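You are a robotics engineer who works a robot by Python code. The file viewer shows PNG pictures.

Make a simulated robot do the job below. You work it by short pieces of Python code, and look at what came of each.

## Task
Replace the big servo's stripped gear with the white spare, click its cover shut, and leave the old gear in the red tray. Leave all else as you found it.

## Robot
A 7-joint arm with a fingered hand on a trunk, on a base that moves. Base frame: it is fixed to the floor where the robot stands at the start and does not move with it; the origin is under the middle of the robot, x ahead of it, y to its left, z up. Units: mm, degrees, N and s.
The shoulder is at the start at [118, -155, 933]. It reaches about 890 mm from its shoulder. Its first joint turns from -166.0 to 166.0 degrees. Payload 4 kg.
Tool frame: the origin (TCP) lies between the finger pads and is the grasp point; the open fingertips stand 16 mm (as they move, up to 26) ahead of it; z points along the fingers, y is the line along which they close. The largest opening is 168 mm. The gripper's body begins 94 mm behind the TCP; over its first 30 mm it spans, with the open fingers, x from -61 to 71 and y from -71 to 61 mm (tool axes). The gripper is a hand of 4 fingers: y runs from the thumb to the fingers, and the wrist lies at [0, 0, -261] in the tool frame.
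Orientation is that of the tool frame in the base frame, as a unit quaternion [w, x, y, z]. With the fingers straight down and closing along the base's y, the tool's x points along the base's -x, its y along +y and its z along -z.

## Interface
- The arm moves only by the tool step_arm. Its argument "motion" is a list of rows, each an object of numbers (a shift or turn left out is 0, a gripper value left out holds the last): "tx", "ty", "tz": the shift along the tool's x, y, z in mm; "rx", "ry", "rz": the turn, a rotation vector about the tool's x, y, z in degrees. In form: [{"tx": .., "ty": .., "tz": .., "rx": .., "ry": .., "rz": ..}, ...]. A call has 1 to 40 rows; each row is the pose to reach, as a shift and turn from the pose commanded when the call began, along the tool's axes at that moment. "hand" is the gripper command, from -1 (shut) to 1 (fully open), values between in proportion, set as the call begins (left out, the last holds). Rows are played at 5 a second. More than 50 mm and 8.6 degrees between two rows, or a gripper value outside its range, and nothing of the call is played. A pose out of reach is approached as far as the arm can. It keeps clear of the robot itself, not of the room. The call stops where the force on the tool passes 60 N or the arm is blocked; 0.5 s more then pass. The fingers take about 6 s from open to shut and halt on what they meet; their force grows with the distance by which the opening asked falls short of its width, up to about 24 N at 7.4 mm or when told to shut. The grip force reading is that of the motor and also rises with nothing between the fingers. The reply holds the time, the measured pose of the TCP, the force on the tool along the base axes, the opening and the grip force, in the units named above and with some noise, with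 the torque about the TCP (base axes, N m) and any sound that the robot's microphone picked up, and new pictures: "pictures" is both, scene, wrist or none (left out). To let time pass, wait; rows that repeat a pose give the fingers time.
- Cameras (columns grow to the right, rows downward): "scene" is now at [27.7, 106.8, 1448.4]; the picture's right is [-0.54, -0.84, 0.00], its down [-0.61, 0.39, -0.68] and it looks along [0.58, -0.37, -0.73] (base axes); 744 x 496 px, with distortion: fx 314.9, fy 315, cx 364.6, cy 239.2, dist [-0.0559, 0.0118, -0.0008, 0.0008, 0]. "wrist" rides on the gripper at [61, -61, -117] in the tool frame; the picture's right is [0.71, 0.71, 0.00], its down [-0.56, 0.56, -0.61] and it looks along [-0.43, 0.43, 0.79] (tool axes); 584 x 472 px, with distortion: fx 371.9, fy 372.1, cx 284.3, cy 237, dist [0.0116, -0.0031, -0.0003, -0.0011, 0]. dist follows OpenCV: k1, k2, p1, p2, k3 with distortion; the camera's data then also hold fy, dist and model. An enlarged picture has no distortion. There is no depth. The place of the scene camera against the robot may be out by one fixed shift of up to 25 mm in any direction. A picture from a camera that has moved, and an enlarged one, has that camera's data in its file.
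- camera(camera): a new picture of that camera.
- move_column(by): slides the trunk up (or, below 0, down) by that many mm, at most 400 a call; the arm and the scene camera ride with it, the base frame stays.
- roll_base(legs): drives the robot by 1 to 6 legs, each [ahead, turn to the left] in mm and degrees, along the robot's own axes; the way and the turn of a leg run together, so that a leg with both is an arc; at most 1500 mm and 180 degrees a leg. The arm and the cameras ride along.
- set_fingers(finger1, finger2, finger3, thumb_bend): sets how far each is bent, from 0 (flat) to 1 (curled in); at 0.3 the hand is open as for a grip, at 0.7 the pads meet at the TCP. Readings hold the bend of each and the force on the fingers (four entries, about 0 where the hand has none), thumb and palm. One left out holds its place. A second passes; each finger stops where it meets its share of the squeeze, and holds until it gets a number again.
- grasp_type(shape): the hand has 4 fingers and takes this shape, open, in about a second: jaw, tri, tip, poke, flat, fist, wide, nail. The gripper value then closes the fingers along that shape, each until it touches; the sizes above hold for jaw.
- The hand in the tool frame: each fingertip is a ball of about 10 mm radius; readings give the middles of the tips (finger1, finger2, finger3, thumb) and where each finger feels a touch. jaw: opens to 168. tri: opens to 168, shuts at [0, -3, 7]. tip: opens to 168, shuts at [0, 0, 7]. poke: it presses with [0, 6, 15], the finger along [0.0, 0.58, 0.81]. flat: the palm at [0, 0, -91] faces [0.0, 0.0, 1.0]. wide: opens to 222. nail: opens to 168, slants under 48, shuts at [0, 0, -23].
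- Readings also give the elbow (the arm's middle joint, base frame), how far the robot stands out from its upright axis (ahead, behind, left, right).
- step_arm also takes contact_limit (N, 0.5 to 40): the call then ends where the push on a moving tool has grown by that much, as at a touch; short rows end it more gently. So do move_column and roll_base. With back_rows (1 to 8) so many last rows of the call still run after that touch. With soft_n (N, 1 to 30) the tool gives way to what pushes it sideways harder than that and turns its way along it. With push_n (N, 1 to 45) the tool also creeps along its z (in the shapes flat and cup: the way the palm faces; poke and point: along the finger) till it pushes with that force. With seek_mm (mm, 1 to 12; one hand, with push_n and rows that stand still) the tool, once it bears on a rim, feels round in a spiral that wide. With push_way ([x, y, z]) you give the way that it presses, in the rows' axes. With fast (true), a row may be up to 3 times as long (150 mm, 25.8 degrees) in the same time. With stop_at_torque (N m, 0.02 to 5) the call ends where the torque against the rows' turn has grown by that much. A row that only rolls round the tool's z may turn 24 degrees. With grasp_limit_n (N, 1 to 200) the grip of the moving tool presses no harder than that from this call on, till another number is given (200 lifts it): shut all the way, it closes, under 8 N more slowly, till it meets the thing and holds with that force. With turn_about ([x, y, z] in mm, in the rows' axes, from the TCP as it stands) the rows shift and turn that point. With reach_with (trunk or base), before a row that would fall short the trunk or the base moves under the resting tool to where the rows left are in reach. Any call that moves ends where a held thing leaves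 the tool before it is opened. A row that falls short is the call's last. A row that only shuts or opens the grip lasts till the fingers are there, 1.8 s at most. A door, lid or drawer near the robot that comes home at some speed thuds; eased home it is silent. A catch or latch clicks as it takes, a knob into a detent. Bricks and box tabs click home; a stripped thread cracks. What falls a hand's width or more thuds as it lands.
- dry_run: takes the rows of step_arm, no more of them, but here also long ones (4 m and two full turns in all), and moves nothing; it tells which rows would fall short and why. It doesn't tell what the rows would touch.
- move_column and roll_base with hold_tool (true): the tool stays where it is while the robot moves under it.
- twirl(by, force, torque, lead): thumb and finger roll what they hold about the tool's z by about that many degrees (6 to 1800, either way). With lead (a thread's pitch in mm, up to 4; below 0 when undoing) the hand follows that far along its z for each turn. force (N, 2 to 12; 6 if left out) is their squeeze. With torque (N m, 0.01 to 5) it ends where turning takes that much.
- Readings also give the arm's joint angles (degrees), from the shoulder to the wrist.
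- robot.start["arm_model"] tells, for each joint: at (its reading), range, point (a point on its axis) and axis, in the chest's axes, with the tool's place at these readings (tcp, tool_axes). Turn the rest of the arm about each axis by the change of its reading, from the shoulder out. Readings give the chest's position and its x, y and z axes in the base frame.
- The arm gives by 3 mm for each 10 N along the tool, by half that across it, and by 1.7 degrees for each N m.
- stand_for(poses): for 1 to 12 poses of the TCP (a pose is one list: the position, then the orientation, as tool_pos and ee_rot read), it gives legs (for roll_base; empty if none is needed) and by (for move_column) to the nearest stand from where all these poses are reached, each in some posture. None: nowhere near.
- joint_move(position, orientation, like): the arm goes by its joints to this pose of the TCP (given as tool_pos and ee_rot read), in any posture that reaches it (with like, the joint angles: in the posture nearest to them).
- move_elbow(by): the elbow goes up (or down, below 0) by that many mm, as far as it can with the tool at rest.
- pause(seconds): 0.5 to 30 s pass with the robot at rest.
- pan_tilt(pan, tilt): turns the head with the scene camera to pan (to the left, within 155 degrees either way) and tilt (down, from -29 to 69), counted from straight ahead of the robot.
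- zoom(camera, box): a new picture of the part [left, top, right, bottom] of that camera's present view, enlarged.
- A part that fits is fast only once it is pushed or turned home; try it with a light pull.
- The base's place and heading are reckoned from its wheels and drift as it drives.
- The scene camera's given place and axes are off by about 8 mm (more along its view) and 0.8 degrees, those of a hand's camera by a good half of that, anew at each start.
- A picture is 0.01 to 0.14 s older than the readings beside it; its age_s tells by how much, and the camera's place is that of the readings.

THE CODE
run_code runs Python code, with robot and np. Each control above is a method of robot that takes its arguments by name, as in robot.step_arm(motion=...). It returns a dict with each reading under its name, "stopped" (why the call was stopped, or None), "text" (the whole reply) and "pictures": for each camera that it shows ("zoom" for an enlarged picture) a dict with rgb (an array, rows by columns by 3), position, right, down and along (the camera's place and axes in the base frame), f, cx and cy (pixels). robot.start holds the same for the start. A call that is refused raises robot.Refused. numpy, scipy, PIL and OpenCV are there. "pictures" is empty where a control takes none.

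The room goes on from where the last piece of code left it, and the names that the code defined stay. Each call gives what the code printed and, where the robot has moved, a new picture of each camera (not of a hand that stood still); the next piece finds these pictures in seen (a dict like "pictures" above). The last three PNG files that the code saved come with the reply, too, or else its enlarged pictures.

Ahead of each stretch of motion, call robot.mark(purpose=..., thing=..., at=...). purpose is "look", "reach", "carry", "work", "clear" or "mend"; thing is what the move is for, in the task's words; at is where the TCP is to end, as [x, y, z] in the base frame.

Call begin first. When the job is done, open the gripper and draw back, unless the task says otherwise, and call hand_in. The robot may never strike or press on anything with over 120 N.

Request:
begin()

```text
The code runs in /workdir/runs/start0.
time_s: 0.0
tool_pos: [323.0, -178.8, 988.2]
ee_rot: [0.0, 0.0, 1.0, 0.0]
contact_force: [1.5, -0.1, 0.1]
moment: [-0.04, -0.01, 0.0]
grip_width: 168.0
grasp_force: 0.1
shape: jaw
bend: [0.3, 0.3, 0.3, 0.3]
finger forces: [0.0, 0.0, 0.1, 0.0, 0.1, 0.0]
fingertips: [[93.3, -0.3, 7.0], [-0.2, 92.2, 6.9], [-92.6, 0.5, 6.5], [-0.8, -93.7, 7.1]]
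joint angles: [69.4, -63.0, -25.9, 126.2, 0.0, 79.7, -96.4]
elbow: [36.6, -146.4, 1264.0]
trunk travel left (down, up): [-497.0, 93.0]
robot x, y, heading: [0.3, -3.9, -0.0]
stands out: [428.0, 255.0, 267.0, 284.0]
chest position: [-0.3, -0.9, 1013.7]
chest axes: [[1.0, 0.0, 0.0], [0.0, 1.0, 0.0], [0.0, 0.0, 1.0]]
head pan, tilt: [-32.7, 46.8]
at 0 s; pictures: scene, wrist
```

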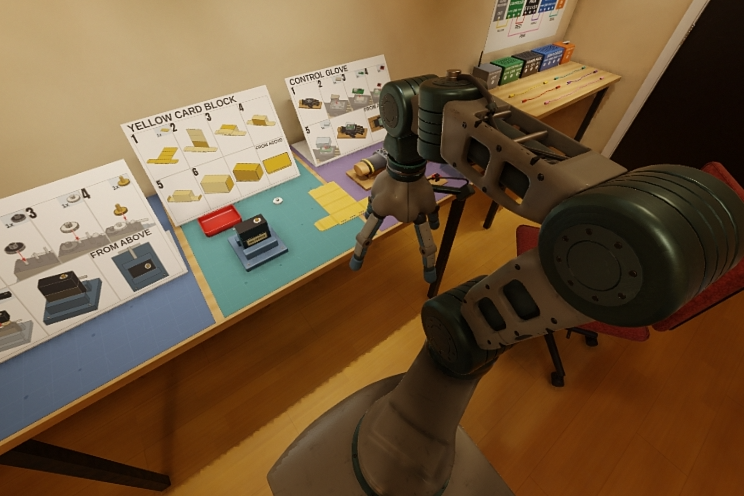

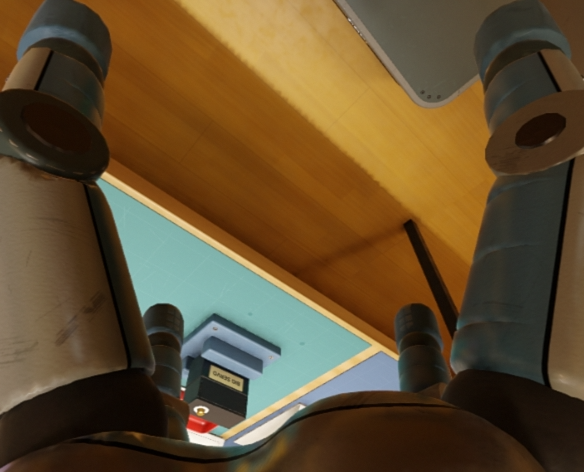

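```python
from PIL import Image
print(robot.start.keys())
print(robot.start['arm_model'])
def save(p,name): Image.fromarray(np.asarray(p['rgb']).astype(np.uint8)).save(name)
def zoom(cam,box,name):
    r=robot.zoom(camera=cam,box=box); p=r['pictures']['zoom']; save(p,name); return p
z1=zoom('scene',[190,180,314,280],'z1.png')
z2=zoom('scene',[0,150,200,370],'z2.png')
z3=zoom('wrist',[160,300,310,450],'z3.png')
print({k:v for k,v in z1.items() if k!='rgb'}, z1['rgb'].shape)
```

```text
dict_keys(['stopped', 'text', 'time_s', 'tool_pos', 'ee_rot', 'contact_force', 'moment', 'grip_width', 'grasp_force', 'shape', 'bend', 'finger forces', 'fingertips', 'joint angles', 'elbow', 'trunk travel left (down, up)', 'robot x, y, heading', 'stands out', 'chest position', 'chest axes', 'head pan, tilt', 'pictures', 'arm_model'])
{'at': [69.43, -63.0, -25.94, 126.22, -0.03, 79.72, -96.4], 'range': [[-164.0, 164.0], [-135.0, 135.0], [-84.0, 118.0], [2.0, 147.0], [-84.0, 84.0], [-115.0, 115.0], [-172.0, 172.0]], 'point': [[60.0, 0.0, -159.7], [118.3, -155.4, -79.7], [118.3, -155.4, 0.1], [36.5, -146.1, 251.6], [249.7, -170.2, 249.3], [322.9, -178.4, 235.9], [322.9, -178.4, 165.9]], 'axis': [[0.0, 0.0, -1.0], [0.0, 0.0, -1.0], [0.112, 0.9937, 0.0], [0.112, 0.9937, 0.0], [-0.1774, 0.0199, -0.9839], [0.1115, 0.9938, 0.0], [0.0, 0.0, -1.0]], 'slides': [False, False, False, False, False, False, False], 'tcp': [322.9, -178.4, -24.9], 'tool_axes': [[-1.0, 0.0, 0.0], [0.0, 1.0, 0.0], [0.0, 0.0, -1.0]]}
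{'position': array([  27.7,  106.8, 1448.4]), 'right': array([-0.5401, -0.8416,  0.    ]), 'down': array([-0.6134,  0.3937, -0.6847]), 'along': array([ 0.5762, -0.3698, -0.7289]), 'f': 1546.7, 'cx': 933.7, 'cy': 295.6, 'age_s': 0.11} (500, 744, 3)
at 0 s; pictures: z1.png, z2.png, z3.png
```

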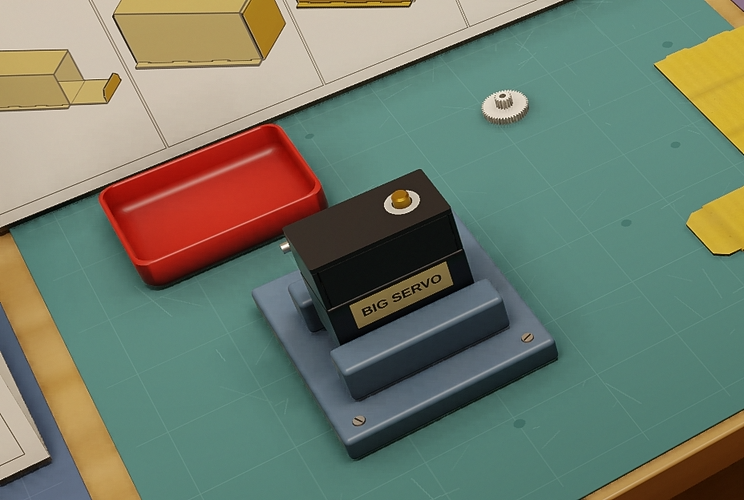

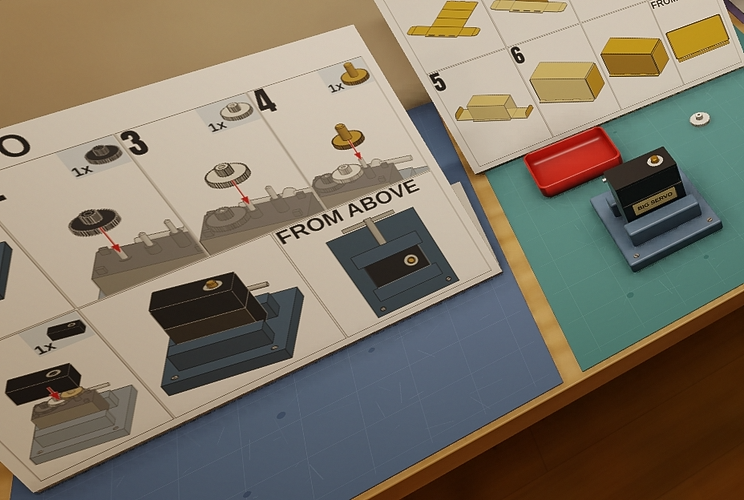

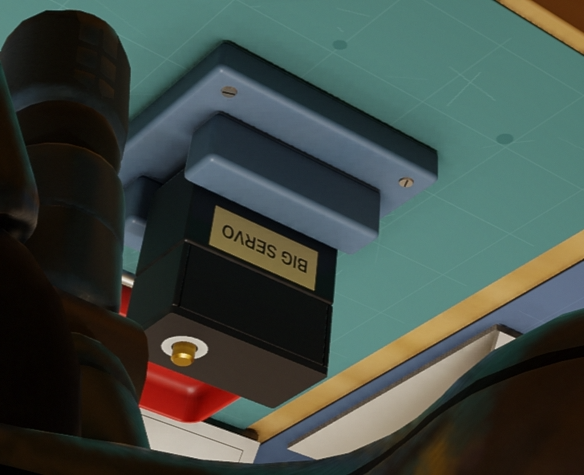

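```python
S0=robot.start['pictures']['scene']; W0=robot.start['pictures']['wrist']
zs0=zoom('scene',[215,195,297,277],'z0.png')
robot.mark(purpose='look',thing='big servo instruction sheet',at=[323,-179,988])
r=robot.pan_tilt(pan=10,tilt=45)
print(r['text'])
```

```text
time_s: 1.5
tool_pos: [323.0, -178.8, 988.2]
ee_rot: [0.0, 0.0, 1.0, 0.0]
contact_force: [0.6, 0.7, 0.8]
moment: [-0.04, 0.01, 0.0]
grip_width: 168.0
grasp_force: 0.1
shape: jaw
bend: [0.3, 0.3, 0.3, 0.3]
finger forces: [0.0, 0.1, 0.1, 0.0, 0.0, 0.1]
fingertips: [[93.3, -0.3, 7.0], [-0.2, 92.2, 6.9], [-92.6, 0.5, 6.5], [-0.8, -93.7, 7.1]]
joint angles: [69.4, -63.0, -25.9, 126.2, 0.0, 79.7, -96.4]
elbow: [36.6, -146.4, 1264.0]
trunk travel left (down, up): [-497.0, 93.0]
robot x, y, heading: [0.3, -3.9, -0.0]
stands out: [428.0, 255.0, 267.0, 284.0]
chest position: [-0.3, -0.9, 1013.7]
chest axes: [[1.0, 0.0, 0.0], [0.0, 1.0, 0.0], [0.0, 0.0, 1.0]]
head pan, tilt: [10.0, 45.0]
at 2 s; pictures: scene, wrist, z0.png
```

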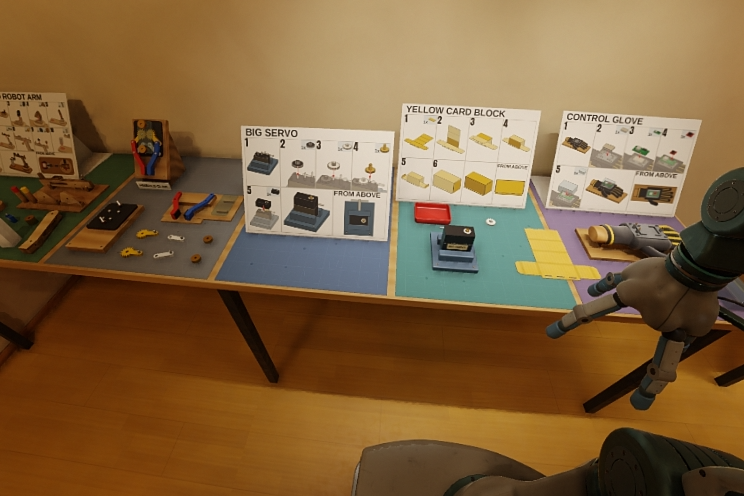

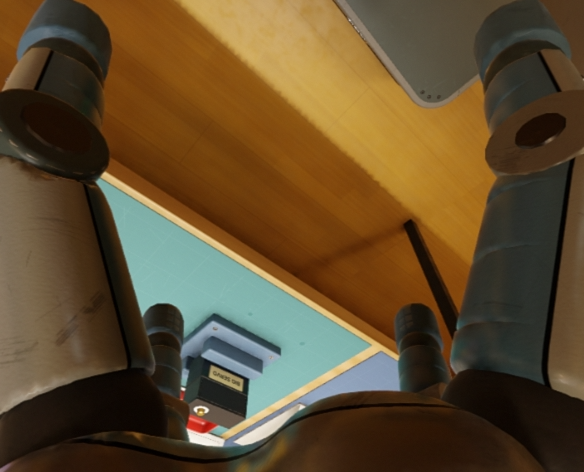

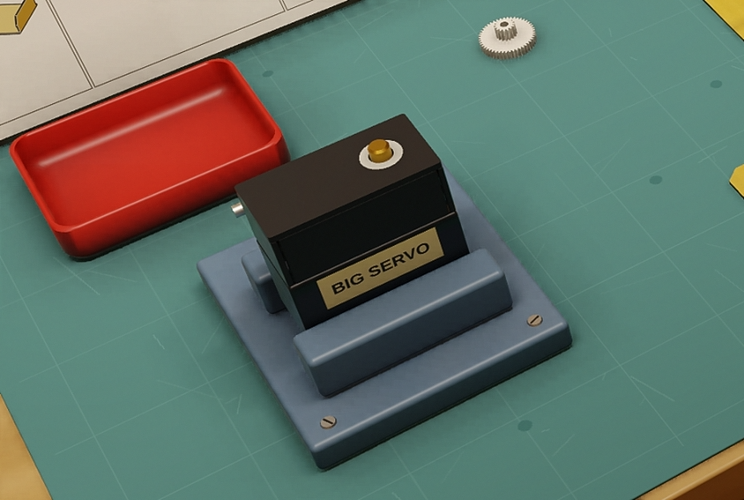

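```python
S1=seen['scene']
a=zoom('scene',[236,120,400,244],'z1.png')
b=zoom('scene',[276,135,356,190],'z2.png')
c=zoom('scene',[320,137,400,192],'z3.png')
```

```text
at 2 s; pictures: z1.png, z2.png, z3.png
```

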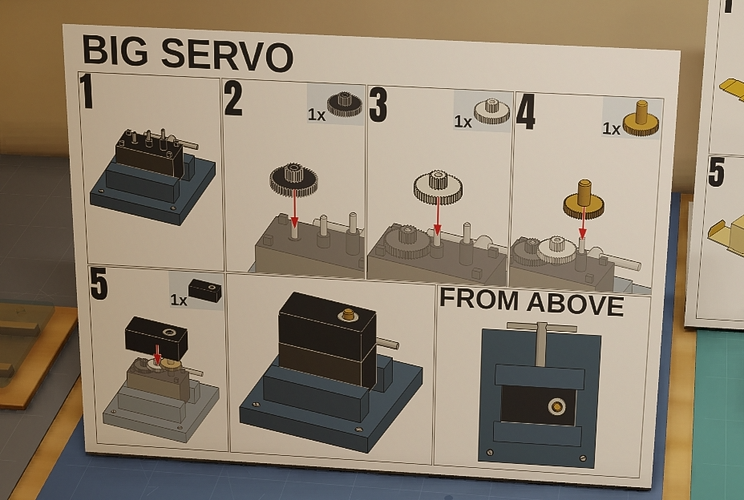

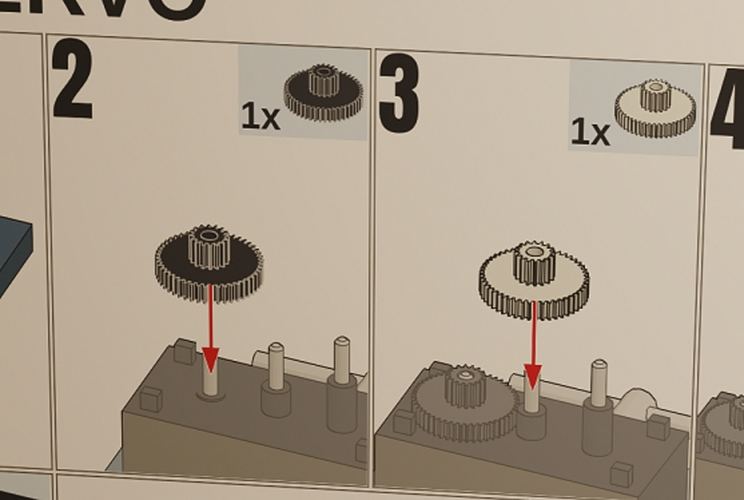

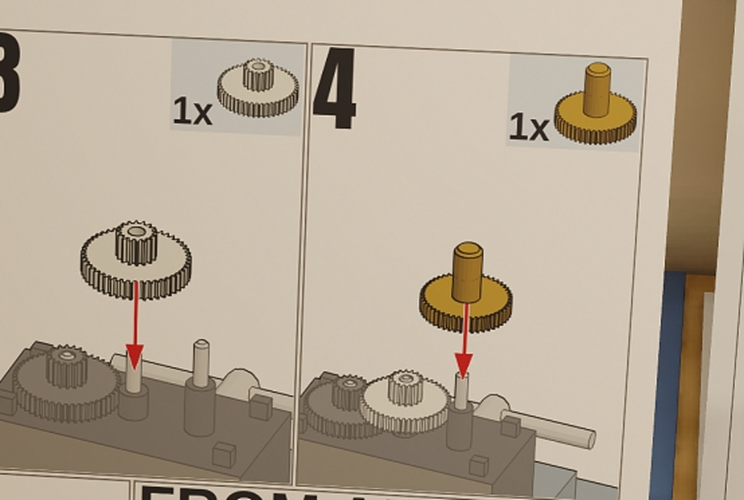

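```python
a=zoom('scene',[240,180,330,240],'z1.png')
b=zoom('scene',[236,132,316,187],'z2.png')
zs1=zoom('scene',[400,195,524,278],'z3.png')
```

```text
at 2 s; pictures: z1.png, z2.png, z3.png
```

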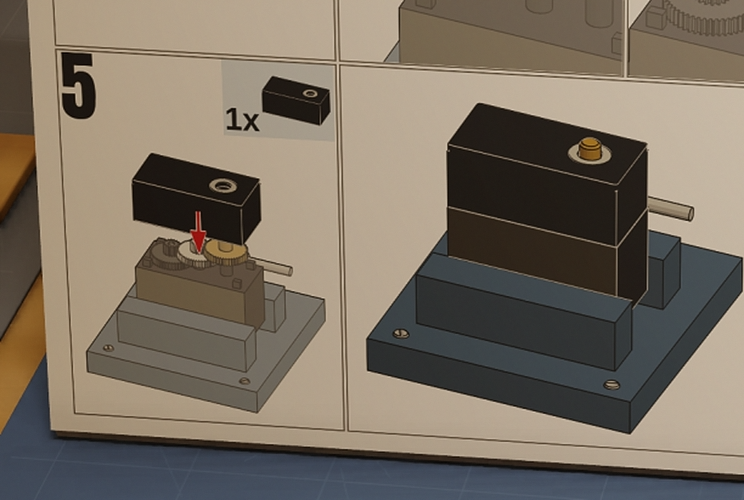

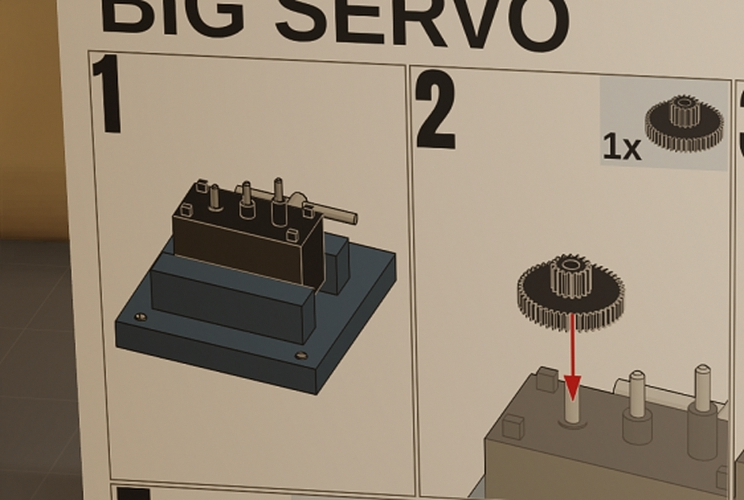

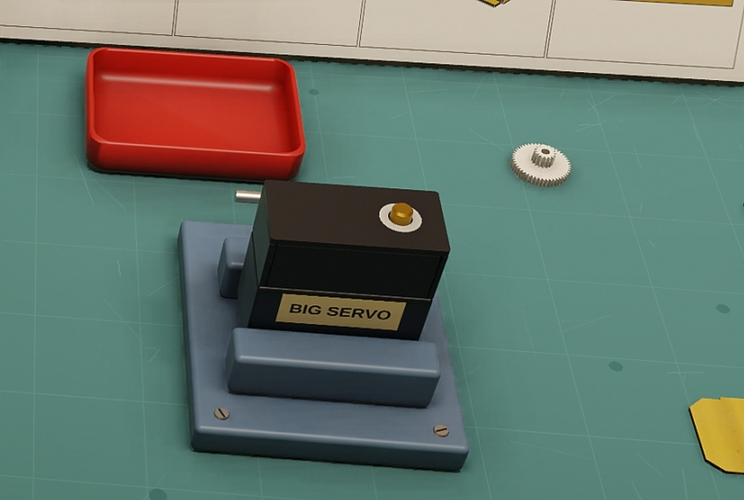

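```python
import cv2
from scipy.spatial.transform import Rotation as Rot
np.set_printoptions(precision=2,suppress=True,linewidth=150)
def ray(p,uv):
    f=p['f'] if 'f' in p else p['fx']; fy=p.get('fy',f)
    if 'dist' in p and p['dist'] is not None:
        K=np.array([[f,0,p['cx']],[0,fy,p['cy']],[0,0,1.]])
        x,y=cv2.undistortPoints(np.array([[uv]],float),K,np.array(p['dist'],float))[0,0]
    else: x,y=(uv[0]-p['cx'])/f,(uv[1]-p['cy'])/fy
    d=np.array(p['along'])+x*np.array(p['right'])+y*np.array(p['down'])
    return np.array(p['position'],float),d/np.linalg.norm(d)
def tri(*obs):
    A=np.zeros((3,3));b=np.zeros(3);rs=[ray(p,uv) for p,uv in obs]
    for o,d in rs:
        M=np.eye(3)-np.outer(d,d);A+=M;b+=M@o
    X=np.linalg.solve(A,b)
    return X,[round(float(np.linalg.norm(np.cross(X-o,d))),2) for o,d in rs]
def onz(p,uv,z):
    o,d=ray(p,uv);return o+d*(z-o[2])/d[2]
def proj(p,X):
    v=np.array(X,float)-np.array(p['position']);z=v@np.array(p['along']);x=v@np.array(p['right'])/z;y=v@np.array(p['down'])/z
    f=p['f'];fy=p.get('fy',f)
    if 'dist' in p and p['dist'] is not None:
        k1,k2,p1,p2,k3=p['dist'];r2=x*x+y*y;s=1+k1*r2+k2*r2*r2
        x,y=x*s+2*p1*x*y+p2*(r2+2*x*x),y*s+p1*(r2+2*y*y)+2*p2*x*y
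    return np.array([p['cx']+f*x,p['cy']+fy*y])
zw0=z3
for p in (zs0,zs1,zw0,S1,W0): print({k:v for k,v in p.items() if k!='rgb'})
pts={'shaft':((378,144),(402,208),(182,359)),
'screwL':((328,422),(222,413),(406,182)),
'screwR':((535,320),(441,430),(229,91)),
'topFL':((270,239),(269,238),(327,375)),
'topFR':((441,161),(450,251),(171,312)),
'topBL':((233,185),(263,181),(274,408)),
'seamFL':((292,287),(258,287),(333,305)),
'seamFR':((457,211),(433,299),(184,240)),
'plateFRbot':((571,345),(462,471),(225,41)),
'plateFLbot':((320,471),(194,451),(437,150)),
'dot':((525,426),(158,494),(504,139)),
}
for k,(a,b,c) in pts.items():
    print(k,tri((zs0,a),(zw0,c)),tri((zs1,b),(zw0,c)))
```

```text
{'position': array([  27.7,  106.8, 1448.4]), 'right': array([-0.54, -0.84,  0.  ]), 'down': array([-0.61,  0.39, -0.68]), 'along': array([ 0.58, -0.37, -0.73]), 'f': 1895.0, 'cx': 1032.5, 'cy': 268.9, 'age_s': 0.11}
{'position': array([  44.8,  181.6, 1451.7]), 'right': array([ 0.17, -0.98,  0.  ]), 'down': array([-0.7 , -0.12, -0.71]), 'along': array([ 0.7 ,  0.12, -0.71]), 'f': 1856.2, 'cx': -208.7, 'cy': 265.6, 'age_s': 0.109}
{'position': array([ 262.4, -238.9, 1104.2]), 'right': array([-0.71,  0.71,  0.  ]), 'down': array([0.56, 0.56, 0.62]), 'along': array([ 0.43,  0.44, -0.79]), 'f': 1181.5, 'cx': 447.9, 'cy': -199.7, 'age_s': 0.123}
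{'position': array([  44.8,  181.6, 1451.7]), 'right': array([ 0.17, -0.98,  0.  ]), 'down': array([-0.7 , -0.12, -0.71]), 'along': array([ 0.7 ,  0.12, -0.71]), 'f': 314.9, 'cx': 364.6, 'cy': 239.2, 'fy': 315.0, 'dist': array([-0.06,  0.01, -0.  ,  0.  ,  0.  ]), 'model': 'radial', 'age_s': 0.109}
{'position': array([ 262.4, -238.9, 1104.2]), 'right': array([-0.71,  0.71,  0.  ]), 'down': array([0.56, 0.56, 0.62]), 'along': array([ 0.43,  0.44, -0.79]), 'f': 371.9, 'cx': 284.3, 'cy': 237.0, 'fy': 372.1, 'dist': array([ 0.01, -0.  , -0.  , -0.  ,  0.  ]), 'model': 'radial', 'age_s': 0.123}
shaft (array([689.39,  22.5 , 869.84]), [12.04, 12.04]) (array([684.84,  20.28, 871.61]), [11.21, 11.21])
screwL (array([625.69,  87.2 , 785.94]), [12.17, 12.17]) (array([621.98,  84.21, 788.27]), [11.38, 11.38])
screwR (array([633.55, -12.68, 784.69]), [12.57, 12.57]) (array([629.66, -14.8 , 787.15]), [11.79, 11.79])
topFL (array([663.08,  79.46, 865.44]), [11.4, 11.4]) (array([660.45,  77.74, 866.55]), [10.91, 10.91])
topFR (array([670.47,   1.82, 864.52]), [11.73, 11.73]) (array([665.53,  -0.69, 866.89]), [11.08, 11.08])
topBL (array([703.77,  83.4 , 865.12]), [11.95, 11.95]) (array([698.63,  80.53, 866.67]), [10.66, 10.66])
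seamFL (array([662.  ,  78.56, 835.34]), [11.92, 11.92]) (array([659.3 ,  76.98, 836.2 ]), [11.05, 11.05])
seamFR (array([670.14,   1.29, 833.27]), [11.89, 11.89]) (array([665.58,  -1.08, 835.78]), [11.31, 11.31])
plateFRbot (array([625.28, -24.17, 768.41]), [12.34, 12.34]) (array([619.55, -27.36, 772.74]), [11.46, 11.46])
plateFLbot (array([616.67,  98.3 , 767.8 ]), [12.65, 12.65]) (array([611.37,  93.9 , 771.25]), [11.36, 11.36])
dot (array([510.29,  24.92, 857.65]), [16.13, 16.13]) (array([582.12, 109.27, 772.23]), [11.38, 11.38])
at 2 s; pictures: none, as the robot has not moved
```

```python
zt=771
for k,uv,z in [('gear',(541,168),zt+3),('trayFL',(87,140),zt+20),('trayFR',(305,150),zt+20),('trayBL',(88,47),zt+20),('trayBR',(296,57),zt+20),('sheet1',(0,42),zt),('sheet2',(743,85),zt),('card',(690,405),zt)]:
    print(k,onz(zs1,uv,z))
for k,uv in [('edge1',(220,285)),('edge2',(600,316)),('sheetR',(526,208)),('sheetL',(395,201))]:
    print(k,onz(S1,uv,zt))
print(tri((S0,(265,85)),(S1,(541,110))),tri((S0,(121,125)),(S1,(402,103))))
def quat(yaw):
    R=Rot.from_euler('z',yaw,degrees=True)*Rot.from_quat([0,1,0,0]);x,y,z,w=R.as_quat();return [float(w),float(x),float(y),float(z)]
for yaw in (94.5,-85.5):
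    poses=[[682,40,860]+quat(yaw),[682,40,960]+quat(yaw),[790,-55,790]+quat(yaw),[790,110,800]+quat(yaw),[790,110,930]+quat(yaw)]
    r=robot.stand_for(poses=poses);print(yaw,r['text'])
zf=zoom('scene',[535,260,700,420],'z1.png')
```

```text
gear [857.44 -89.44 774.  ]
trayFL [817.67 156.31 791.  ]
trayFR [829.89  40.56 791.  ]
trayBL [898.61 160.85 791.  ]
trayBR [910.04  44.13 791.  ]
sheet1 [920.16 211.62 771.  ]
sheet2 [ 954.9  -212.53  771.  ]
card [ 697.02 -143.17  771.  ]
edge1 [474.58 654.49 771.  ]
edge2 [ 548.47 -331.01  771.  ]
sheetR [ 961.26 -220.52  771.  ]
sheetL [918.74 228.84 771.  ]
(array([1053.97, -179.57, 1071.36]), [0.12, 0.12]) (array([1076.19,  241.25, 1049.75]), [0.37, 0.37])
94.5 legs: [[0.0, 18.4], [237.2, 0.0], [0.0, -3.4]]
by: 0.0
-85.5 legs: [[0.0, 18.4], [237.2, 0.0], [0.0, -3.4]]
by: 0.0
at 2 s; pictures: scene, wrist, z1.png
```

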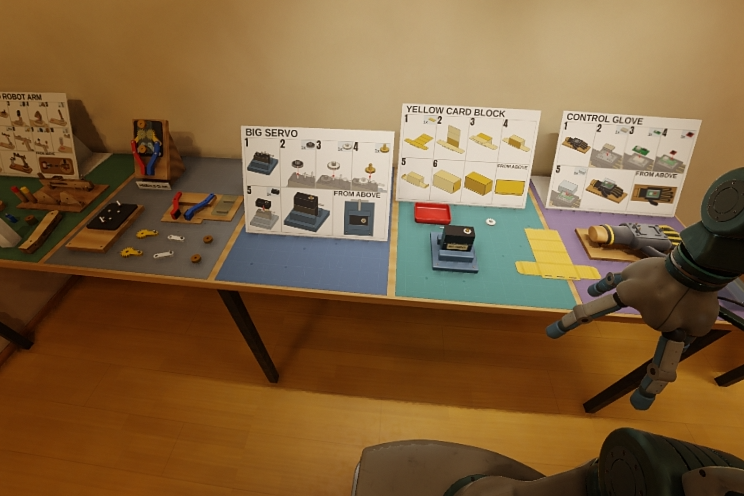

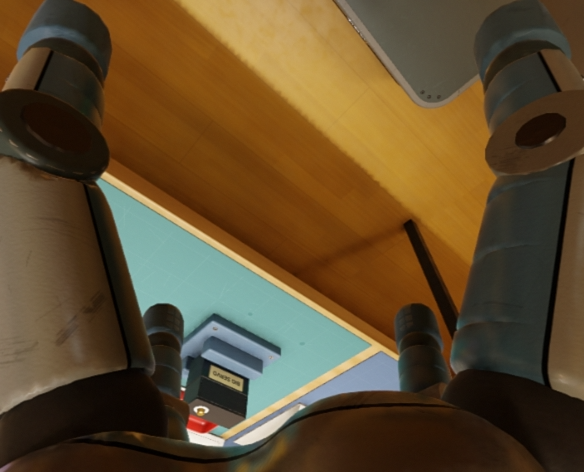

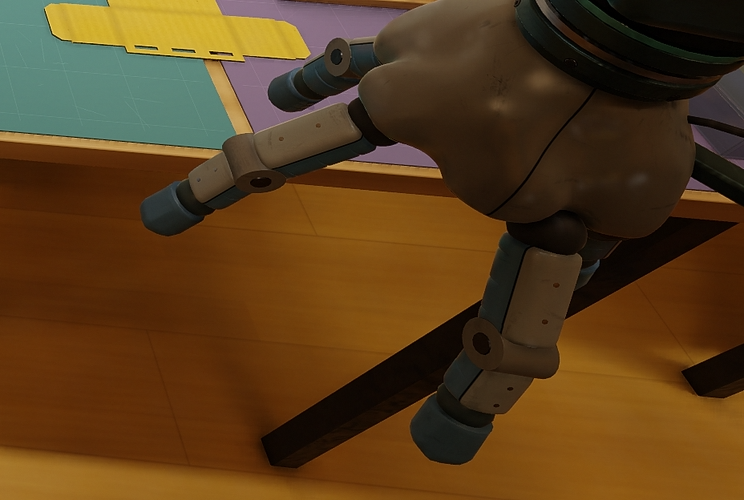

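```python
from scipy.optimize import least_squares
for X,uv in [((323.2,-86.6,981.3),(163,213)),((229.7,-179.1,981.2),(448,432)),((415.6,-178.3,981.7),(287,92))]:
    o,d=ray(zf,uv);X=np.array(X);e=(X-o)-((X-o)@d)*d;print(proj(zf,X),uv,e,d)
AM=robot.start['arm_model']
def fk(q,allp=False):
    T=np.eye(4);P=[]
    for i in range(7):
        p=np.array(AM['point'][i]);a=np.array(AM['axis'][i]);a=a/np.linalg.norm(a)
        P.append((T@np.r_[p,1])[:3])
        R=Rot.from_rotvec(a*np.radians(q[i]-AM['at'][i])).as_matrix()
        M=np.eye(4);M[:3,:3]=R;M[:3,3]=p-R@p;T=T@M
    t=(T@np.r_[AM['tcp'],1])[:3];R=T[:3,:3]@np.array(AM['tool_axes']).T
    return (t,R,P) if allp else (t,R)
def Ryaw(yaw): return (Rot.from_euler('z',yaw,degrees=True)*Rot.from_quat([0,1,0,0])).as_matrix()
def ik(p,R,q0):
    lo,hi=np.array(AM['range']).T
    def f(q):
        t,RR=fk(q);return np.r_[t-p,300*Rot.from_matrix(RR@R.T).as_rotvec(),0.01*(q-q0)]
    s=least_squares(f,np.clip(q0,lo+.1,hi-.1),bounds=(lo,hi));return s.x,np.linalg.norm(s.fun[:6])
for bx,by,h in [(200,0,0),(220,20,10),(230,35,17),(250,30,14)]:
    print(bx,by,h)
    Rb=Rot.from_euler('z',h,degrees=True).as_matrix()
    for P in [(682,40,860),(682,40,960),(857,-89,780),(857,-89,900),(855,95,800),(855,95,900),(690,-85,790)]:
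        p=Rb.T@(np.array(P)-[bx,by,1013.7]);q,e=ik(p,Rb.T@Ryaw(-85.5),np.array(AM['at']));print('  ',P,q.round(0),round(e,1),(Rb@fk(q,1)[2][1]+[bx,by,1013.7]).round(0))
```

```text
[182.17 258.02] (163, 213) [-20.55  -8.35  -8.6 ] [ 0.49 -0.43 -0.76]
[453.84 485.52] (448, 432) [-19.96   0.56  -9.3 ] [ 0.33 -0.58 -0.74]
[305.02 137.34] (287, 92) [-22.52  -8.88 -12.55] [ 0.56 -0.5  -0.66]
200 0 0
   (682, 40, 860) [ 31. -55.   5. 123.  -0.  51.  20.] 0.0 [402. -85. 934.]
   (682, 40, 960) [ 28. -51.  -4. 113.  -0.  71.  19.] 0.0 [406. -78. 934.]
   (857, -89, 780) [ 34. -35.  44.  82.  -0.  54.  -4.] 0.0 [397. -94. 934.]
   (857, -89, 900) [ 32. -31.  33.  75.  -0.  72.  -5.] 0.0 [401. -87. 934.]
   (855, 95, 800) [ 19. -38.  42.  80.  -0.  57.  14.] 0.0 [417. -55. 934.]
   (855, 95, 900) [ 17. -35.  33.  74.  -0.  72.  14.] 0.0 [419. -47. 934.]
   (690, -85, 790) [ 45. -51.  17. 125.  -0.  38.   1.] 0.0 [ 377. -117.  934.]
220 20 10
   (682, 40, 860) [ 39. -48.  -1. 131.  -0.  50.  15.] 0.0 [425. -49. 934.]
   (682, 40, 960) [ 37. -45. -11. 119.  -0.  71.  14.] 0.0 [427. -45. 934.]
   (857, -89, 780) [ 46. -33.  40.  88.  -0.  52.  -7.] 0.0 [413. -67. 934.]
   (857, -89, 900) [ 44. -30.  29.  81.  -0.  70.  -8.] 0.0 [417. -62. 934.]
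   (855, 95, 800) [ 31. -38.  37.  89.  -0.  54.  12.] 0.0 [434. -30. 934.]
   (855, 95, 900) [ 29. -35.  28.  83.  -0.  69.  11.] 0.0 [436. -24. 934.]
   (690, -85, 790) [ 54. -44.  13. 131.  -0.  36.  -4.] 0.0 [398. -86. 934.]
230 35 17
   (682, 40, 860) [ 45. -42.  -5. 135.  -0.  50.  10.] 0.0 [434. -25. 934.]
   (682, 40, 960) [ 44. -41. -14. 123.  -0.  72.  10.] 0.0 [436. -22. 934.]
   (857, -89, 780) [ 54. -31.  39.  90.  -0.  51. -10.] 0.0 [421. -46. 934.]
   (857, -89, 900) [ 51. -28.  28.  83.  -0.  69. -11.] 0.0 [424. -41. 934.]
   (855, 95, 800) [ 39. -36.  35.  93.  -0.  52.  10.] 0.0 [441. -10. 934.]
   (855, 95, 900) [ 37. -34.  25.  87.  -0.  68.   9.] 0.0 [443.  -4. 934.]
   (690, -85, 790) [ 61. -40.  12. 133.  -0.  36.  -9.] 0.0 [406. -63. 934.]
250 30 14
   (682, 40, 860) [ 41. -44.  -9. 139.  -0.  50.  13.] 0.0 [456. -30. 934.]
   (682, 40, 960) [ 40. -43. -19. 126.  -0.  72.  12.] 0.0 [458. -28. 934.]
   (857, -89, 780) [ 52. -34.  36.  96.  -0.  48.  -9.] 0.0 [438. -59. 934.]
   (857, -89, 900) [ 50. -31.  24.  89.  -0.  67.  -9.] 0.0 [442. -53. 934.]
   (855, 95, 800) [ 37. -40.  32.  98.  -0.  50.  12.] 0.0 [461. -21. 934.]
   (855, 95, 900) [ 35. -37.  22.  92.  -0.  66.  11.] 0.0 [463. -15. 934.]
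   (690, -85, 790) [ 59. -42.   8. 138.  -0.  34.  -7.] 0.0 [426. -72. 934.]
at 2 s; pictures: none, as the robot has not moved
```

```python
robot.mark(purpose='reach',thing="big servo's cover",at=[665,40,850])
r=robot.roll_base(legs=[[175,0]])
print(r['text'])
```

```text
time_s: 3.0
tool_pos: [497.8, -178.9, 988.9]
ee_rot: [0.0, 0.0, 1.0, 0.0]
contact_force: [-0.2, 0.2, 0.3]
moment: [0.02, -0.06, 0.03]
grip_width: 168.0
grasp_force: 0.0
shape: jaw
bend: [0.3, 0.3, 0.3, 0.3]
finger forces: [0.0, 0.1, 0.0, 0.0, 0.0, 0.0]
fingertips: [[93.3, -0.3, 7.0], [-0.2, 92.2, 6.9], [-92.6, 0.5, 6.5], [-0.8, -93.7, 7.1]]
joint angles: [69.4, -63.0, -25.9, 126.2, 0.0, 79.8, -96.4]
elbow: [210.8, -145.5, 1263.7]
trunk travel left (down, up): [-497.0, 93.0]
robot x, y, heading: [175.5, -0.8, 0.1]
stands out: [427.0, 255.0, 267.0, 284.0]
chest position: [174.7, 0.3, 1013.3]
chest axes: [[1.0, -0.0004, 0.0005], [0.0004, 1.0, 0.0], [-0.0005, 0.0, 1.0]]
head pan, tilt: [10.0, 45.0]
at 3 s; pictures: scene, wrist
```

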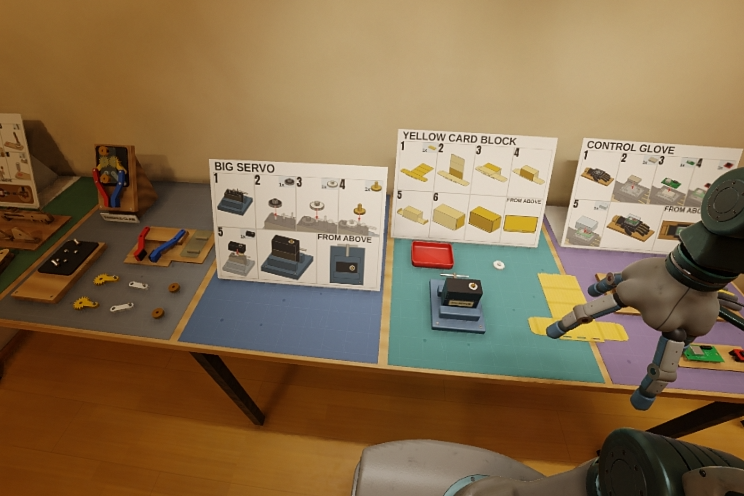

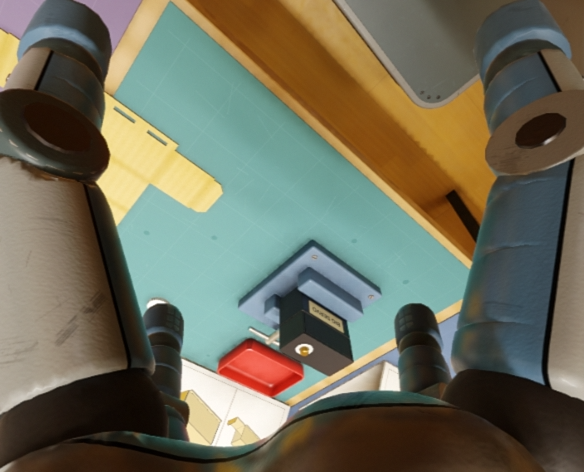

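```python
R2=r;S2=seen['scene'];W2=seen['wrist']
zs2=zoom('scene',[400,256,524,339],'z1.png')
zw2=zoom('wrist',[215,230,400,380],'z2.png')
zs2b=zoom('scene',[400,225,524,308],'z3.png')
```

```text
at 3 s; pictures: z1.png, z2.png, z3.png
```

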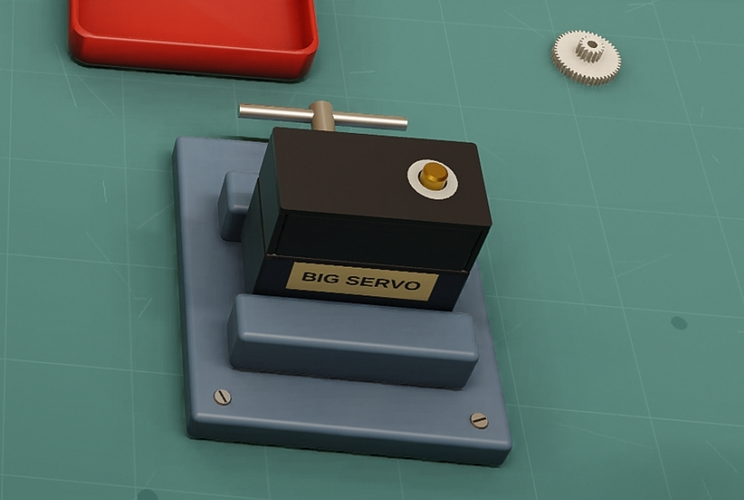

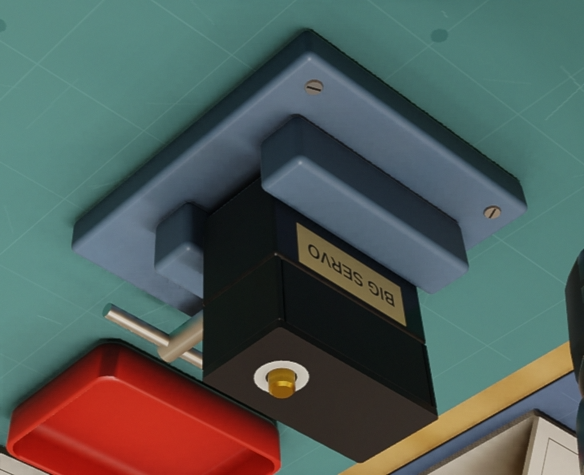

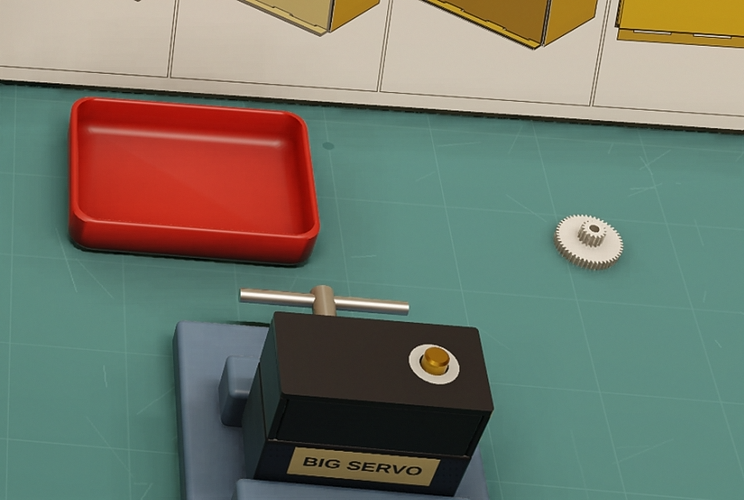

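```python
OBS=[]  # (pic, cam, stand, name, uv)
def add(p,cam,stand,**kw):
    for k,uv in kw.items(): OBS.append((p,cam,stand,k,np.array(uv,float)))
for k,(a,b,c) in pts.items():
    if k in('dot','plateFRbot','plateFLbot'): continue
    add(zs0,'s',0,**{k:a});add(zs1,'s',0,**{k:b});add(zw0,'w',0,**{k:c})
add(zs0,'s',0,topBR=(404,114),dotB=(525,426),dotC=(655,180),spare=(504.5,24),dotD=(268,74))
add(zs1,'s',0,topBR=(438,191),dotA=(158,494),dotC=(616,366),spare=(545,151.5),dotD=(314,92))
add(zw0,'w',0,dotA=(504,139),dotB=(339,45))
add(zs2,'s',1,shaft=(435,171.5),screwL=(222.5,397),screwR=(479,420.5),topFL=(279,209),topFR=(492,225),topBL=(273,127),topBR=(476,142),seamFL=(267,255),seamFR=(470,272),dotC=(679,323),spare=(592.5,44.5))
add(zs2b,'s',1,dotD=(328,146))
add(zw2,'w',1,shaft=(282,389),screwL=(492,213),screwR=(314,87),topFL=(438,417),topFR=(283,325),topBL=(360,463),topBR=(202,380),seamFL=(426,345),seamFR=(278,253),dotB=(439,36))
KNOWN=[(zf,'s',1,np.array(X),np.array(uv,float),8.) for X,uv in [((323.2,-86.6,981.3),(163,213)),((229.7,-179.1,981.2),(448,432)),((415.6,-178.3,981.7),(287,92))]]
CAL=np.zeros(18)
def corr(p,cam,stand=1,c=None):
    c=CAL if c is None else c
    Rm=np.array([p['right'],p['down'],p['along']],float).T;U,_,V=np.linalg.svd(Rm);Rm=U@V
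    o=np.array(p['position'],float)
    if cam=='s': o=o+c[0:3]+Rm@c[15:18];Rm=Rm@Rot.from_rotvec(np.radians(c[3:6])).as_matrix()
    else: o=o+Rm@c[6:9];Rm=Rm@Rot.from_rotvec(np.radians(c[9:12])).as_matrix()
    if stand==0:
        Rz=Rot.from_euler('z',c[14],degrees=True).as_matrix();o=Rz@o+[c[12],c[13],0];Rm=Rz@Rm
    q=dict(p);q.update(position=o,right=Rm[:,0],down=Rm[:,1],along=Rm[:,2]);return q
SIG=np.array([14,14,14,.6,.6,.6,3,3,4,.35,.35,.35,3,3,.3,5,5,8])
PT={};EXTRA=[]
def ba():
    global CAL
    names=sorted({o[3] for o in OBS if sum(1 for u in OBS if u[3]==o[3])>1})
    X0=[PT[n] if n in PT else tri(*[(corr(o[0],o[1],o[2]),o[4]) for o in OBS if o[3]==n])[0] for n in names]
    def f(v):
        c=v[:18];X=dict(zip(names,v[18:].reshape(-1,3)));res=[c/SIG];cache={}
        for p,cam,st,n,uv in OBS:
            if n not in X: continue
            if id(p) not in cache: cache[id(p)]=corr(p,cam,st,c)
            res.append((proj(cache[id(p)],X[n])-uv)/1.5)
        for p,cam,st,P,uv,s in KNOWN: res.append((proj(corr(p,cam,st,c),P)-uv)/s)
        for grp in (['topFL','topFR','topBL','topBR'],['screwL','screwR'],['dotA','dotB','dotC','dotD']):
            z=np.array([X[g][2] for g in grp]);res.append((z-z.mean())/.2)
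        for e in EXTRA: res.append(np.atleast_1d(e(X,c)))
        return np.concatenate(res)
    s=least_squares(f,np.r_[CAL,np.ravel(X0)],loss='soft_l1')
    CAL=s.x[:18];PT.update(zip(names,s.x[18:].reshape(-1,3)))
    sd=np.sqrt(np.diag(np.linalg.inv(s.jac.T@s.jac)))
    print('cal',CAL,'\nsd',sd[:18],'rms',np.sqrt(np.mean(s.fun**2)),'max',np.abs(s.fun).max())
    for i,n in enumerate(names): print(n,PT[n],sd[18+3*i:21+3*i])
ba()
```

```text
cal [ -6.34 -11.34 -26.53  -0.06   0.4    0.34  -0.78   0.35  -3.4    0.19   0.15   0.07  -0.14   0.01  -0.09   2.49   2.09   0.97] 
sd [5.29 5.62 9.32 0.2  0.26 0.26 2.76 2.34 3.22 0.18 0.29 0.27 2.3  1.63 0.13 2.95 4.69 5.17] rms 0.46889430058533477 max 1.8946725975717507
dotA [557.3   91.8  781.61] [3.3  4.05 4.89]
dotB [561.45  -3.1  781.59] [3.11 3.19 4.89]
dotC [ 667.9  -115.51  781.6 ] [4.03 2.85 4.89]
dotD [846.58  16.17 781.6 ] [6.15 3.89 4.89]
screwL [594.66  67.26 797.46] [3.44 3.8  4.68]
screwR [600.37 -27.59 797.44] [3.33 3.02 4.67]
seamFL [628.27  58.64 844.71] [3.69 3.74 4.28]
seamFR [632.47 -15.19 845.12] [3.58 3.13 4.21]
shaft [650.47   4.3  879.2 ] [3.74 3.29 3.93]
spare [802.91 -96.41 793.44] [6.69 3.52 6.03]
topBL [665.34  61.46 874.12] [3.99 3.81 3.99]
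topBR [670.07 -12.99 874.18] [3.92 3.2  3.98]
topFL [628.38  59.12 874.06] [3.64 3.75 3.99]
topFR [632.7  -15.12 874.23] [3.57 3.12 3.98]
at 3 s; pictures: none, as the robot has not moved
```

```python
LAST=R2
def Rof(r):
    w,x,y,z=r['ee_rot'];return Rot.from_quat([x,y,z,w]).as_matrix()
CP=np.array(LAST['tool_pos'],float);CR=Rof(LAST)
def hv(w): return float(np.clip(w/84-1,-1,1))
def brief(r):
    R=Rof(r);e=Rot.from_matrix(R@Ryaw(0).T).as_euler('zyx',degrees=True)
    print('t',r['time_s'],'pos',r['tool_pos'],'yaw/ry/rx',e.round(2),'F',r['contact_force'],'M',r['moment'],'w',r['grip_width'],'g',r['grasp_force'],'stop',r['stopped'])
    print('   ff',r['finger forces'],'tips',np.array(r['fingertips']).tolist())
    std=('time_s','tool_pos','ee_rot','contact_force','moment','grip_width','grasp_force','shape','bend','finger forces','fingertips','joint angles','elbow','trunk travel','robot x','stands out','chest','head pan')
    for l in r['text'].split('\n'):
        if not l.startswith(std): print('   >',l)
def row(p,R):
    t=CR.T@(np.array(p)-CP);v=np.degrees(Rot.from_matrix(CR.T@R).as_rotvec())
    return dict(zip(('tx','ty','tz','rx','ry','rz'),[round(float(a),3) for a in np.r_[t,v]]))
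def path(wps,R=None,step=35,rstep=7,ease=True,rad=25):
    R=CR if R is None else R
    P=[CP]+[np.array(w,float) for w in wps];D=[P[0]]
    for i in range(1,len(P)-1):
        a,b,c=P[i-1],P[i],P[i+1];la,lc=np.linalg.norm(a-b),np.linalg.norm(c-b);k=min(rad,la/2,lc/2)
        s,e=b+(a-b)*k/la,b+(c-b)*k/lc
        D+=[(1-t)**2*s+2*t*(1-t)*b+t*t*e for t in np.linspace(0,1,9)]
    D=np.array(D+[P[-1]]);L=np.r_[0,np.cumsum(np.linalg.norm(np.diff(D,axis=0),axis=1))]
    rv=Rot.from_matrix(R@CR.T).as_rotvec();k=1.35 if ease else 1
    n=max(1,int(np.ceil(k*max(L[-1]/step,np.degrees(np.linalg.norm(rv))/rstep))))
    t=np.arange(1,n+1)/n;s=0.3*t+0.7*(3*t*t-2*t**3) if ease else t
    return [(np.array([np.interp(u*L[-1],L,D[:,j]) for j in range(3)]),Rot.from_rotvec(rv*u).as_matrix()@CR) for u in s]
def play(poses,hold=0,sync=None,**kw):
    global CP,CR,LAST
    poses=list(poses)+[poses[-1]]*hold
    r=robot.step_arm(motion=[row(p,R) for p,R in poses],**kw);LAST=r
    if sync is None: sync=bool(r['stopped']) or 'push_n' in kw or 'soft_n' in kw
    if sync: CP=np.array(r['tool_pos'],float);CR=Rof(r)
    else: CP,CR=np.array(poses[-1][0],float),poses[-1][1]
    brief(r);return r
YAW=-86.5
ps=path([[649,23,930]],Ryaw(YAW),step=40,rstep=8)
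print(robot.dry_run(motion=[row(p,R) for p,R in ps])['text'])
robot.mark(purpose='reach',thing="big servo's cover",at=[649,23,868])
r=play(ps,hand=hv(112));print(r['joint angles'],r['chest position'])
R3=r
```

```text
every row is in reach
fingertips at the last pose, as now bent (base frame): [[643.0, 117.0, 922.0], [741.0, 30.0, 922.0], [654.0, -69.0, 922.0], [556.0, 19.0, 922.0]]
t 6.5 pos [648.8, 22.5, 930.1] yaw/ry/rx [-86.35   0.24  -0.25] F [-0.9, 0.7, 0.5] M [0.01, -0.02, -0.02] w 113.4 g 0.2 stop None
   ff [0.1, 0.0, 0.1, 0.0, 0.1, 0.0] tips [[64.6, -0.1, 7.4], [0.9, 64.8, 7.4], [-65.3, -0.2, 7.0], [-0.1, -65.5, 6.9]]
   > joints allow a turn about the tool's z of: [170.0, -190.0]
[27.4, -48.0, -5.6, 120.3, 0.3, 65.7, 16.7] [174.8, 0.3, 1013.3]
at 6 s; pictures: scene, wrist
```

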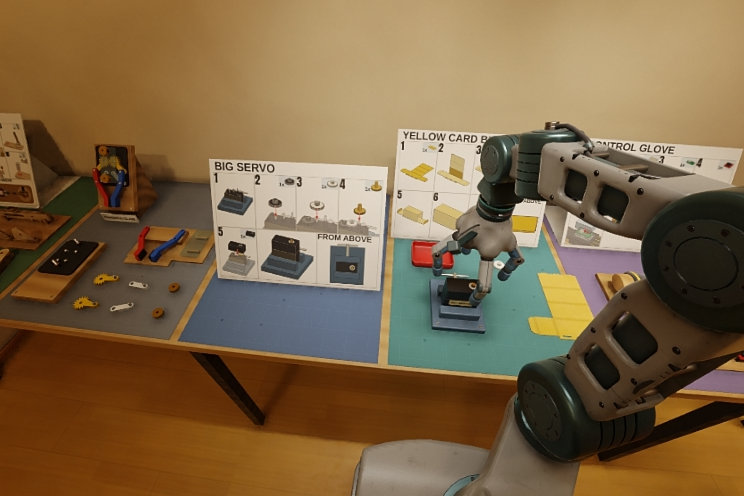

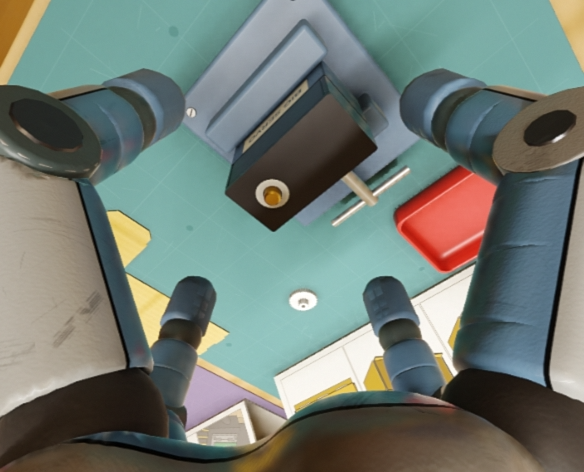

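```python
W3=seen['wrist'];S3=seen['scene']
zw3=zoom('wrist',[150,0,440,240],'z1.png')
zw3b=zoom('wrist',[215,235,385,365],'z2.png')
zs3=zoom('scene',[410,225,540,335],'z3.png')
for p,c in((zw3,'w'),(zw3b,'w')):
    print({n:proj(corr(p,c),X).round(0).tolist() for n,X in PT.items()})
print([proj(corr(zs3,'s'),np.array(R3['tool_pos'])+Rof(R3)@t) for t in R3['fingertips']])
print([proj(corr(W3,'w'),np.array(R3['tool_pos'])+Rof(R3)@t) for t in R3['fingertips']])
```

```text
{'dotA': [249.0, -214.0], 'dotB': [40.0, 64.0], 'dotC': [74.0, 450.0], 'dotD': [535.0, 529.0], 'screwL': [272.0, -11.0], 'screwR': [75.0, 221.0], 'seamFL': [331.0, 147.0], 'seamFR': [150.0, 328.0], 'shaft': [232.0, 388.0], 'spare': [301.0, 605.0], 'topBL': [439.0, 287.0], 'topBR': [236.0, 455.0], 'topFL': [341.0, 180.0], 'topFR': [137.0, 377.0]}
{'dotA': [200.0, -1158.0], 'dotB': [-160.0, -678.0], 'dotC': [-101.0, -11.0], 'dotD': [695.0, 125.0], 'screwL': [240.0, -808.0], 'screwR': [-100.0, -406.0], 'seamFL': [343.0, -535.0], 'seamFR': [30.0, -223.0], 'shaft': [172.0, -118.0], 'spare': [290.0, 256.0], 'topBL': [530.0, -293.0], 'topBR': [178.0, -2.0], 'topFL': [360.0, -478.0], 'topFR': [7.0, -137.0]}
[array([200.15, 196.96]), array([323.39, 105.17]), array([490.31, 218.53]), array([364.6 , 326.36])]
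[array([422.88, 115.24]), array([382.75, 298.13]), array([194.77, 300.37]), array([154.15, 114.65])]
at 6 s; pictures: z1.png, z2.png, z3.png
```

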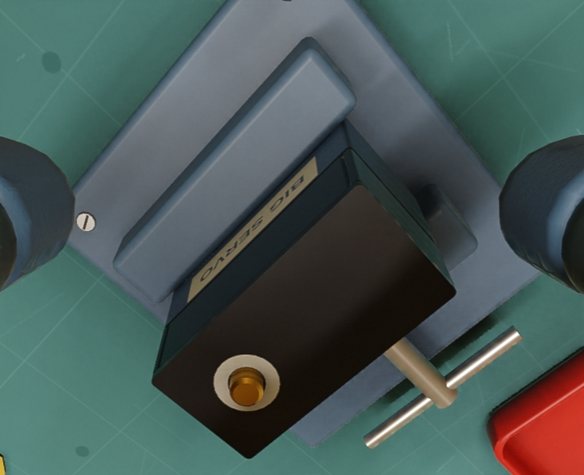

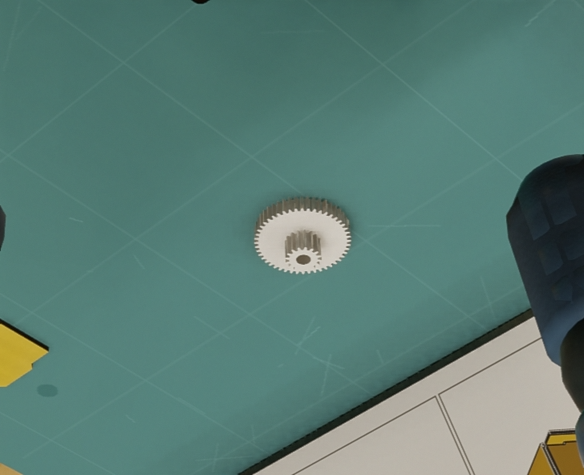

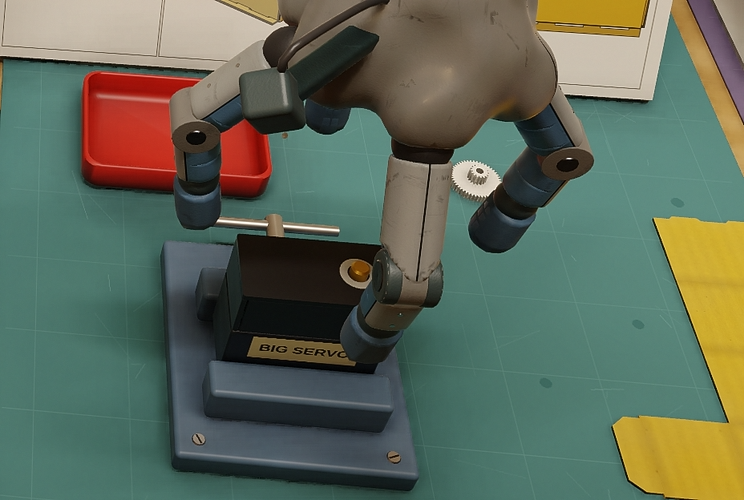

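```python
add(zw3,'w',1,dotB=(51,62),dotC=(82,451),screwR=(86,222),seamFL=(348,148),seamFR=(164,331),shaft=(246,392),topBL=(457,293),topBR=(249,460),topFL=(359,182),topFR=(151,382))
add(zw3b,'w',1,spare=(303.5,259.5),dotE=(47,390))
add(zs3,'s',1,dotC=(545,383),dotE=(677,203),screwL=(198.5,439),screwR=(393,457),spare=(479.5,171.5))
for t,uv in zip(np.array(R3['fingertips'])[[0,2,3]],[(198,205),(494,226),(366,337)]):
    KNOWN.append((zs3,'s',1,np.array(R3['tool_pos'])+Rof(R3)@t,np.array(uv,float),5.))
for t,uv in zip(np.array(R3['fingertips'])[[1,2]],[(384.5,298),(195,298)]):
    KNOWN.append((W3,'w',1,np.array(R3['tool_pos'])+Rof(R3)@t,np.array(uv,float),2.5))
ba()
c=np.mean([PT[k] for k in('topFL','topFR','topBL','topBR')],0);d=PT['topFL']+PT['topBL']-PT['topFR']-PT['topBR'];print(c,np.degrees(np.arctan2(-d[0],d[1])),np.linalg.norm(d)/2)
print(R3['ee_rot'],Rof(R3).T@(W3['position']-R3['tool_pos']),Rof(R2).T@(W2['position']-R2['tool_pos']),zw3['position'],zw3b['position'],W3['position'])
with np.printoptions(precision=4): print([Rof(r_).T@w_['along'] for r_,w_ in((R2,W2),(R3,W3),(R3,zw3))])
```

```text
cal [ -5.68  -7.6  -22.59  -0.05   0.49   0.48  -1.83   0.39  -2.4   -0.08   0.06   0.25  -1.11   0.23  -0.08   3.89   1.96   1.22] 
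sd [3.32 3.28 7.33 0.14 0.21 0.2  1.16 0.87 1.87 0.1  0.18 0.21 0.94 1.52 0.12 2.73 4.55 4.85] rms 0.5045061631636105 max 2.146008209558014
dotA [560.56  93.17 781.67] [1.43 1.38 1.42]
dotB [564.28  -2.02 781.62] [1.   0.92 1.4 ]
dotC [ 670.86 -115.53  781.66] [0.66 0.61 1.42]
dotD [851.16  16.32 781.65] [1.56 1.31 1.42]
dotE [ 809.45 -212.32  783.38] [2.23 2.58 2.91]
screwL [598.08  68.4  797.49] [1.13 1.11 1.38]
screwR [603.42 -26.92 797.46] [0.77 0.71 1.36]
seamFL [631.76  59.7  844.95] [1.05 1.03 1.37]
seamFR [635.98 -14.67 845.16] [0.8  0.71 1.32]
shaft [653.72   4.77 879.64] [0.8  0.77 1.29]
spare [806.03 -96.52 794.54] [2.04 1.46 2.56]
topBL [669.34  62.2  874.49] [1.02 1.04 1.28]
topBR [673.59 -12.71 874.56] [0.77 0.72 1.27]
topFL [631.72  60.1  874.44] [1.03 1.04 1.28]
topFR [636.06 -14.72 874.58] [0.78 0.71 1.27]
[652.68  23.72 874.52] 3.2833880053165716 74.9828519278085
[0.0, 0.684, 0.729, -0.003] [  62.09  -64.06 -116.48] [  62.4  -60.4 -115. ] [ 581.4   80.9 1046.6] [ 581.4   80.9 1046.6] [ 581.4   80.9 1046.6]
[array([-0.4358,  0.434 ,  0.7886]), array([-0.4358,  0.4325,  0.7892]), array([-0.4358,  0.4325,  0.7892])]
at 6 s; pictures: none, as the robot has not moved
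```

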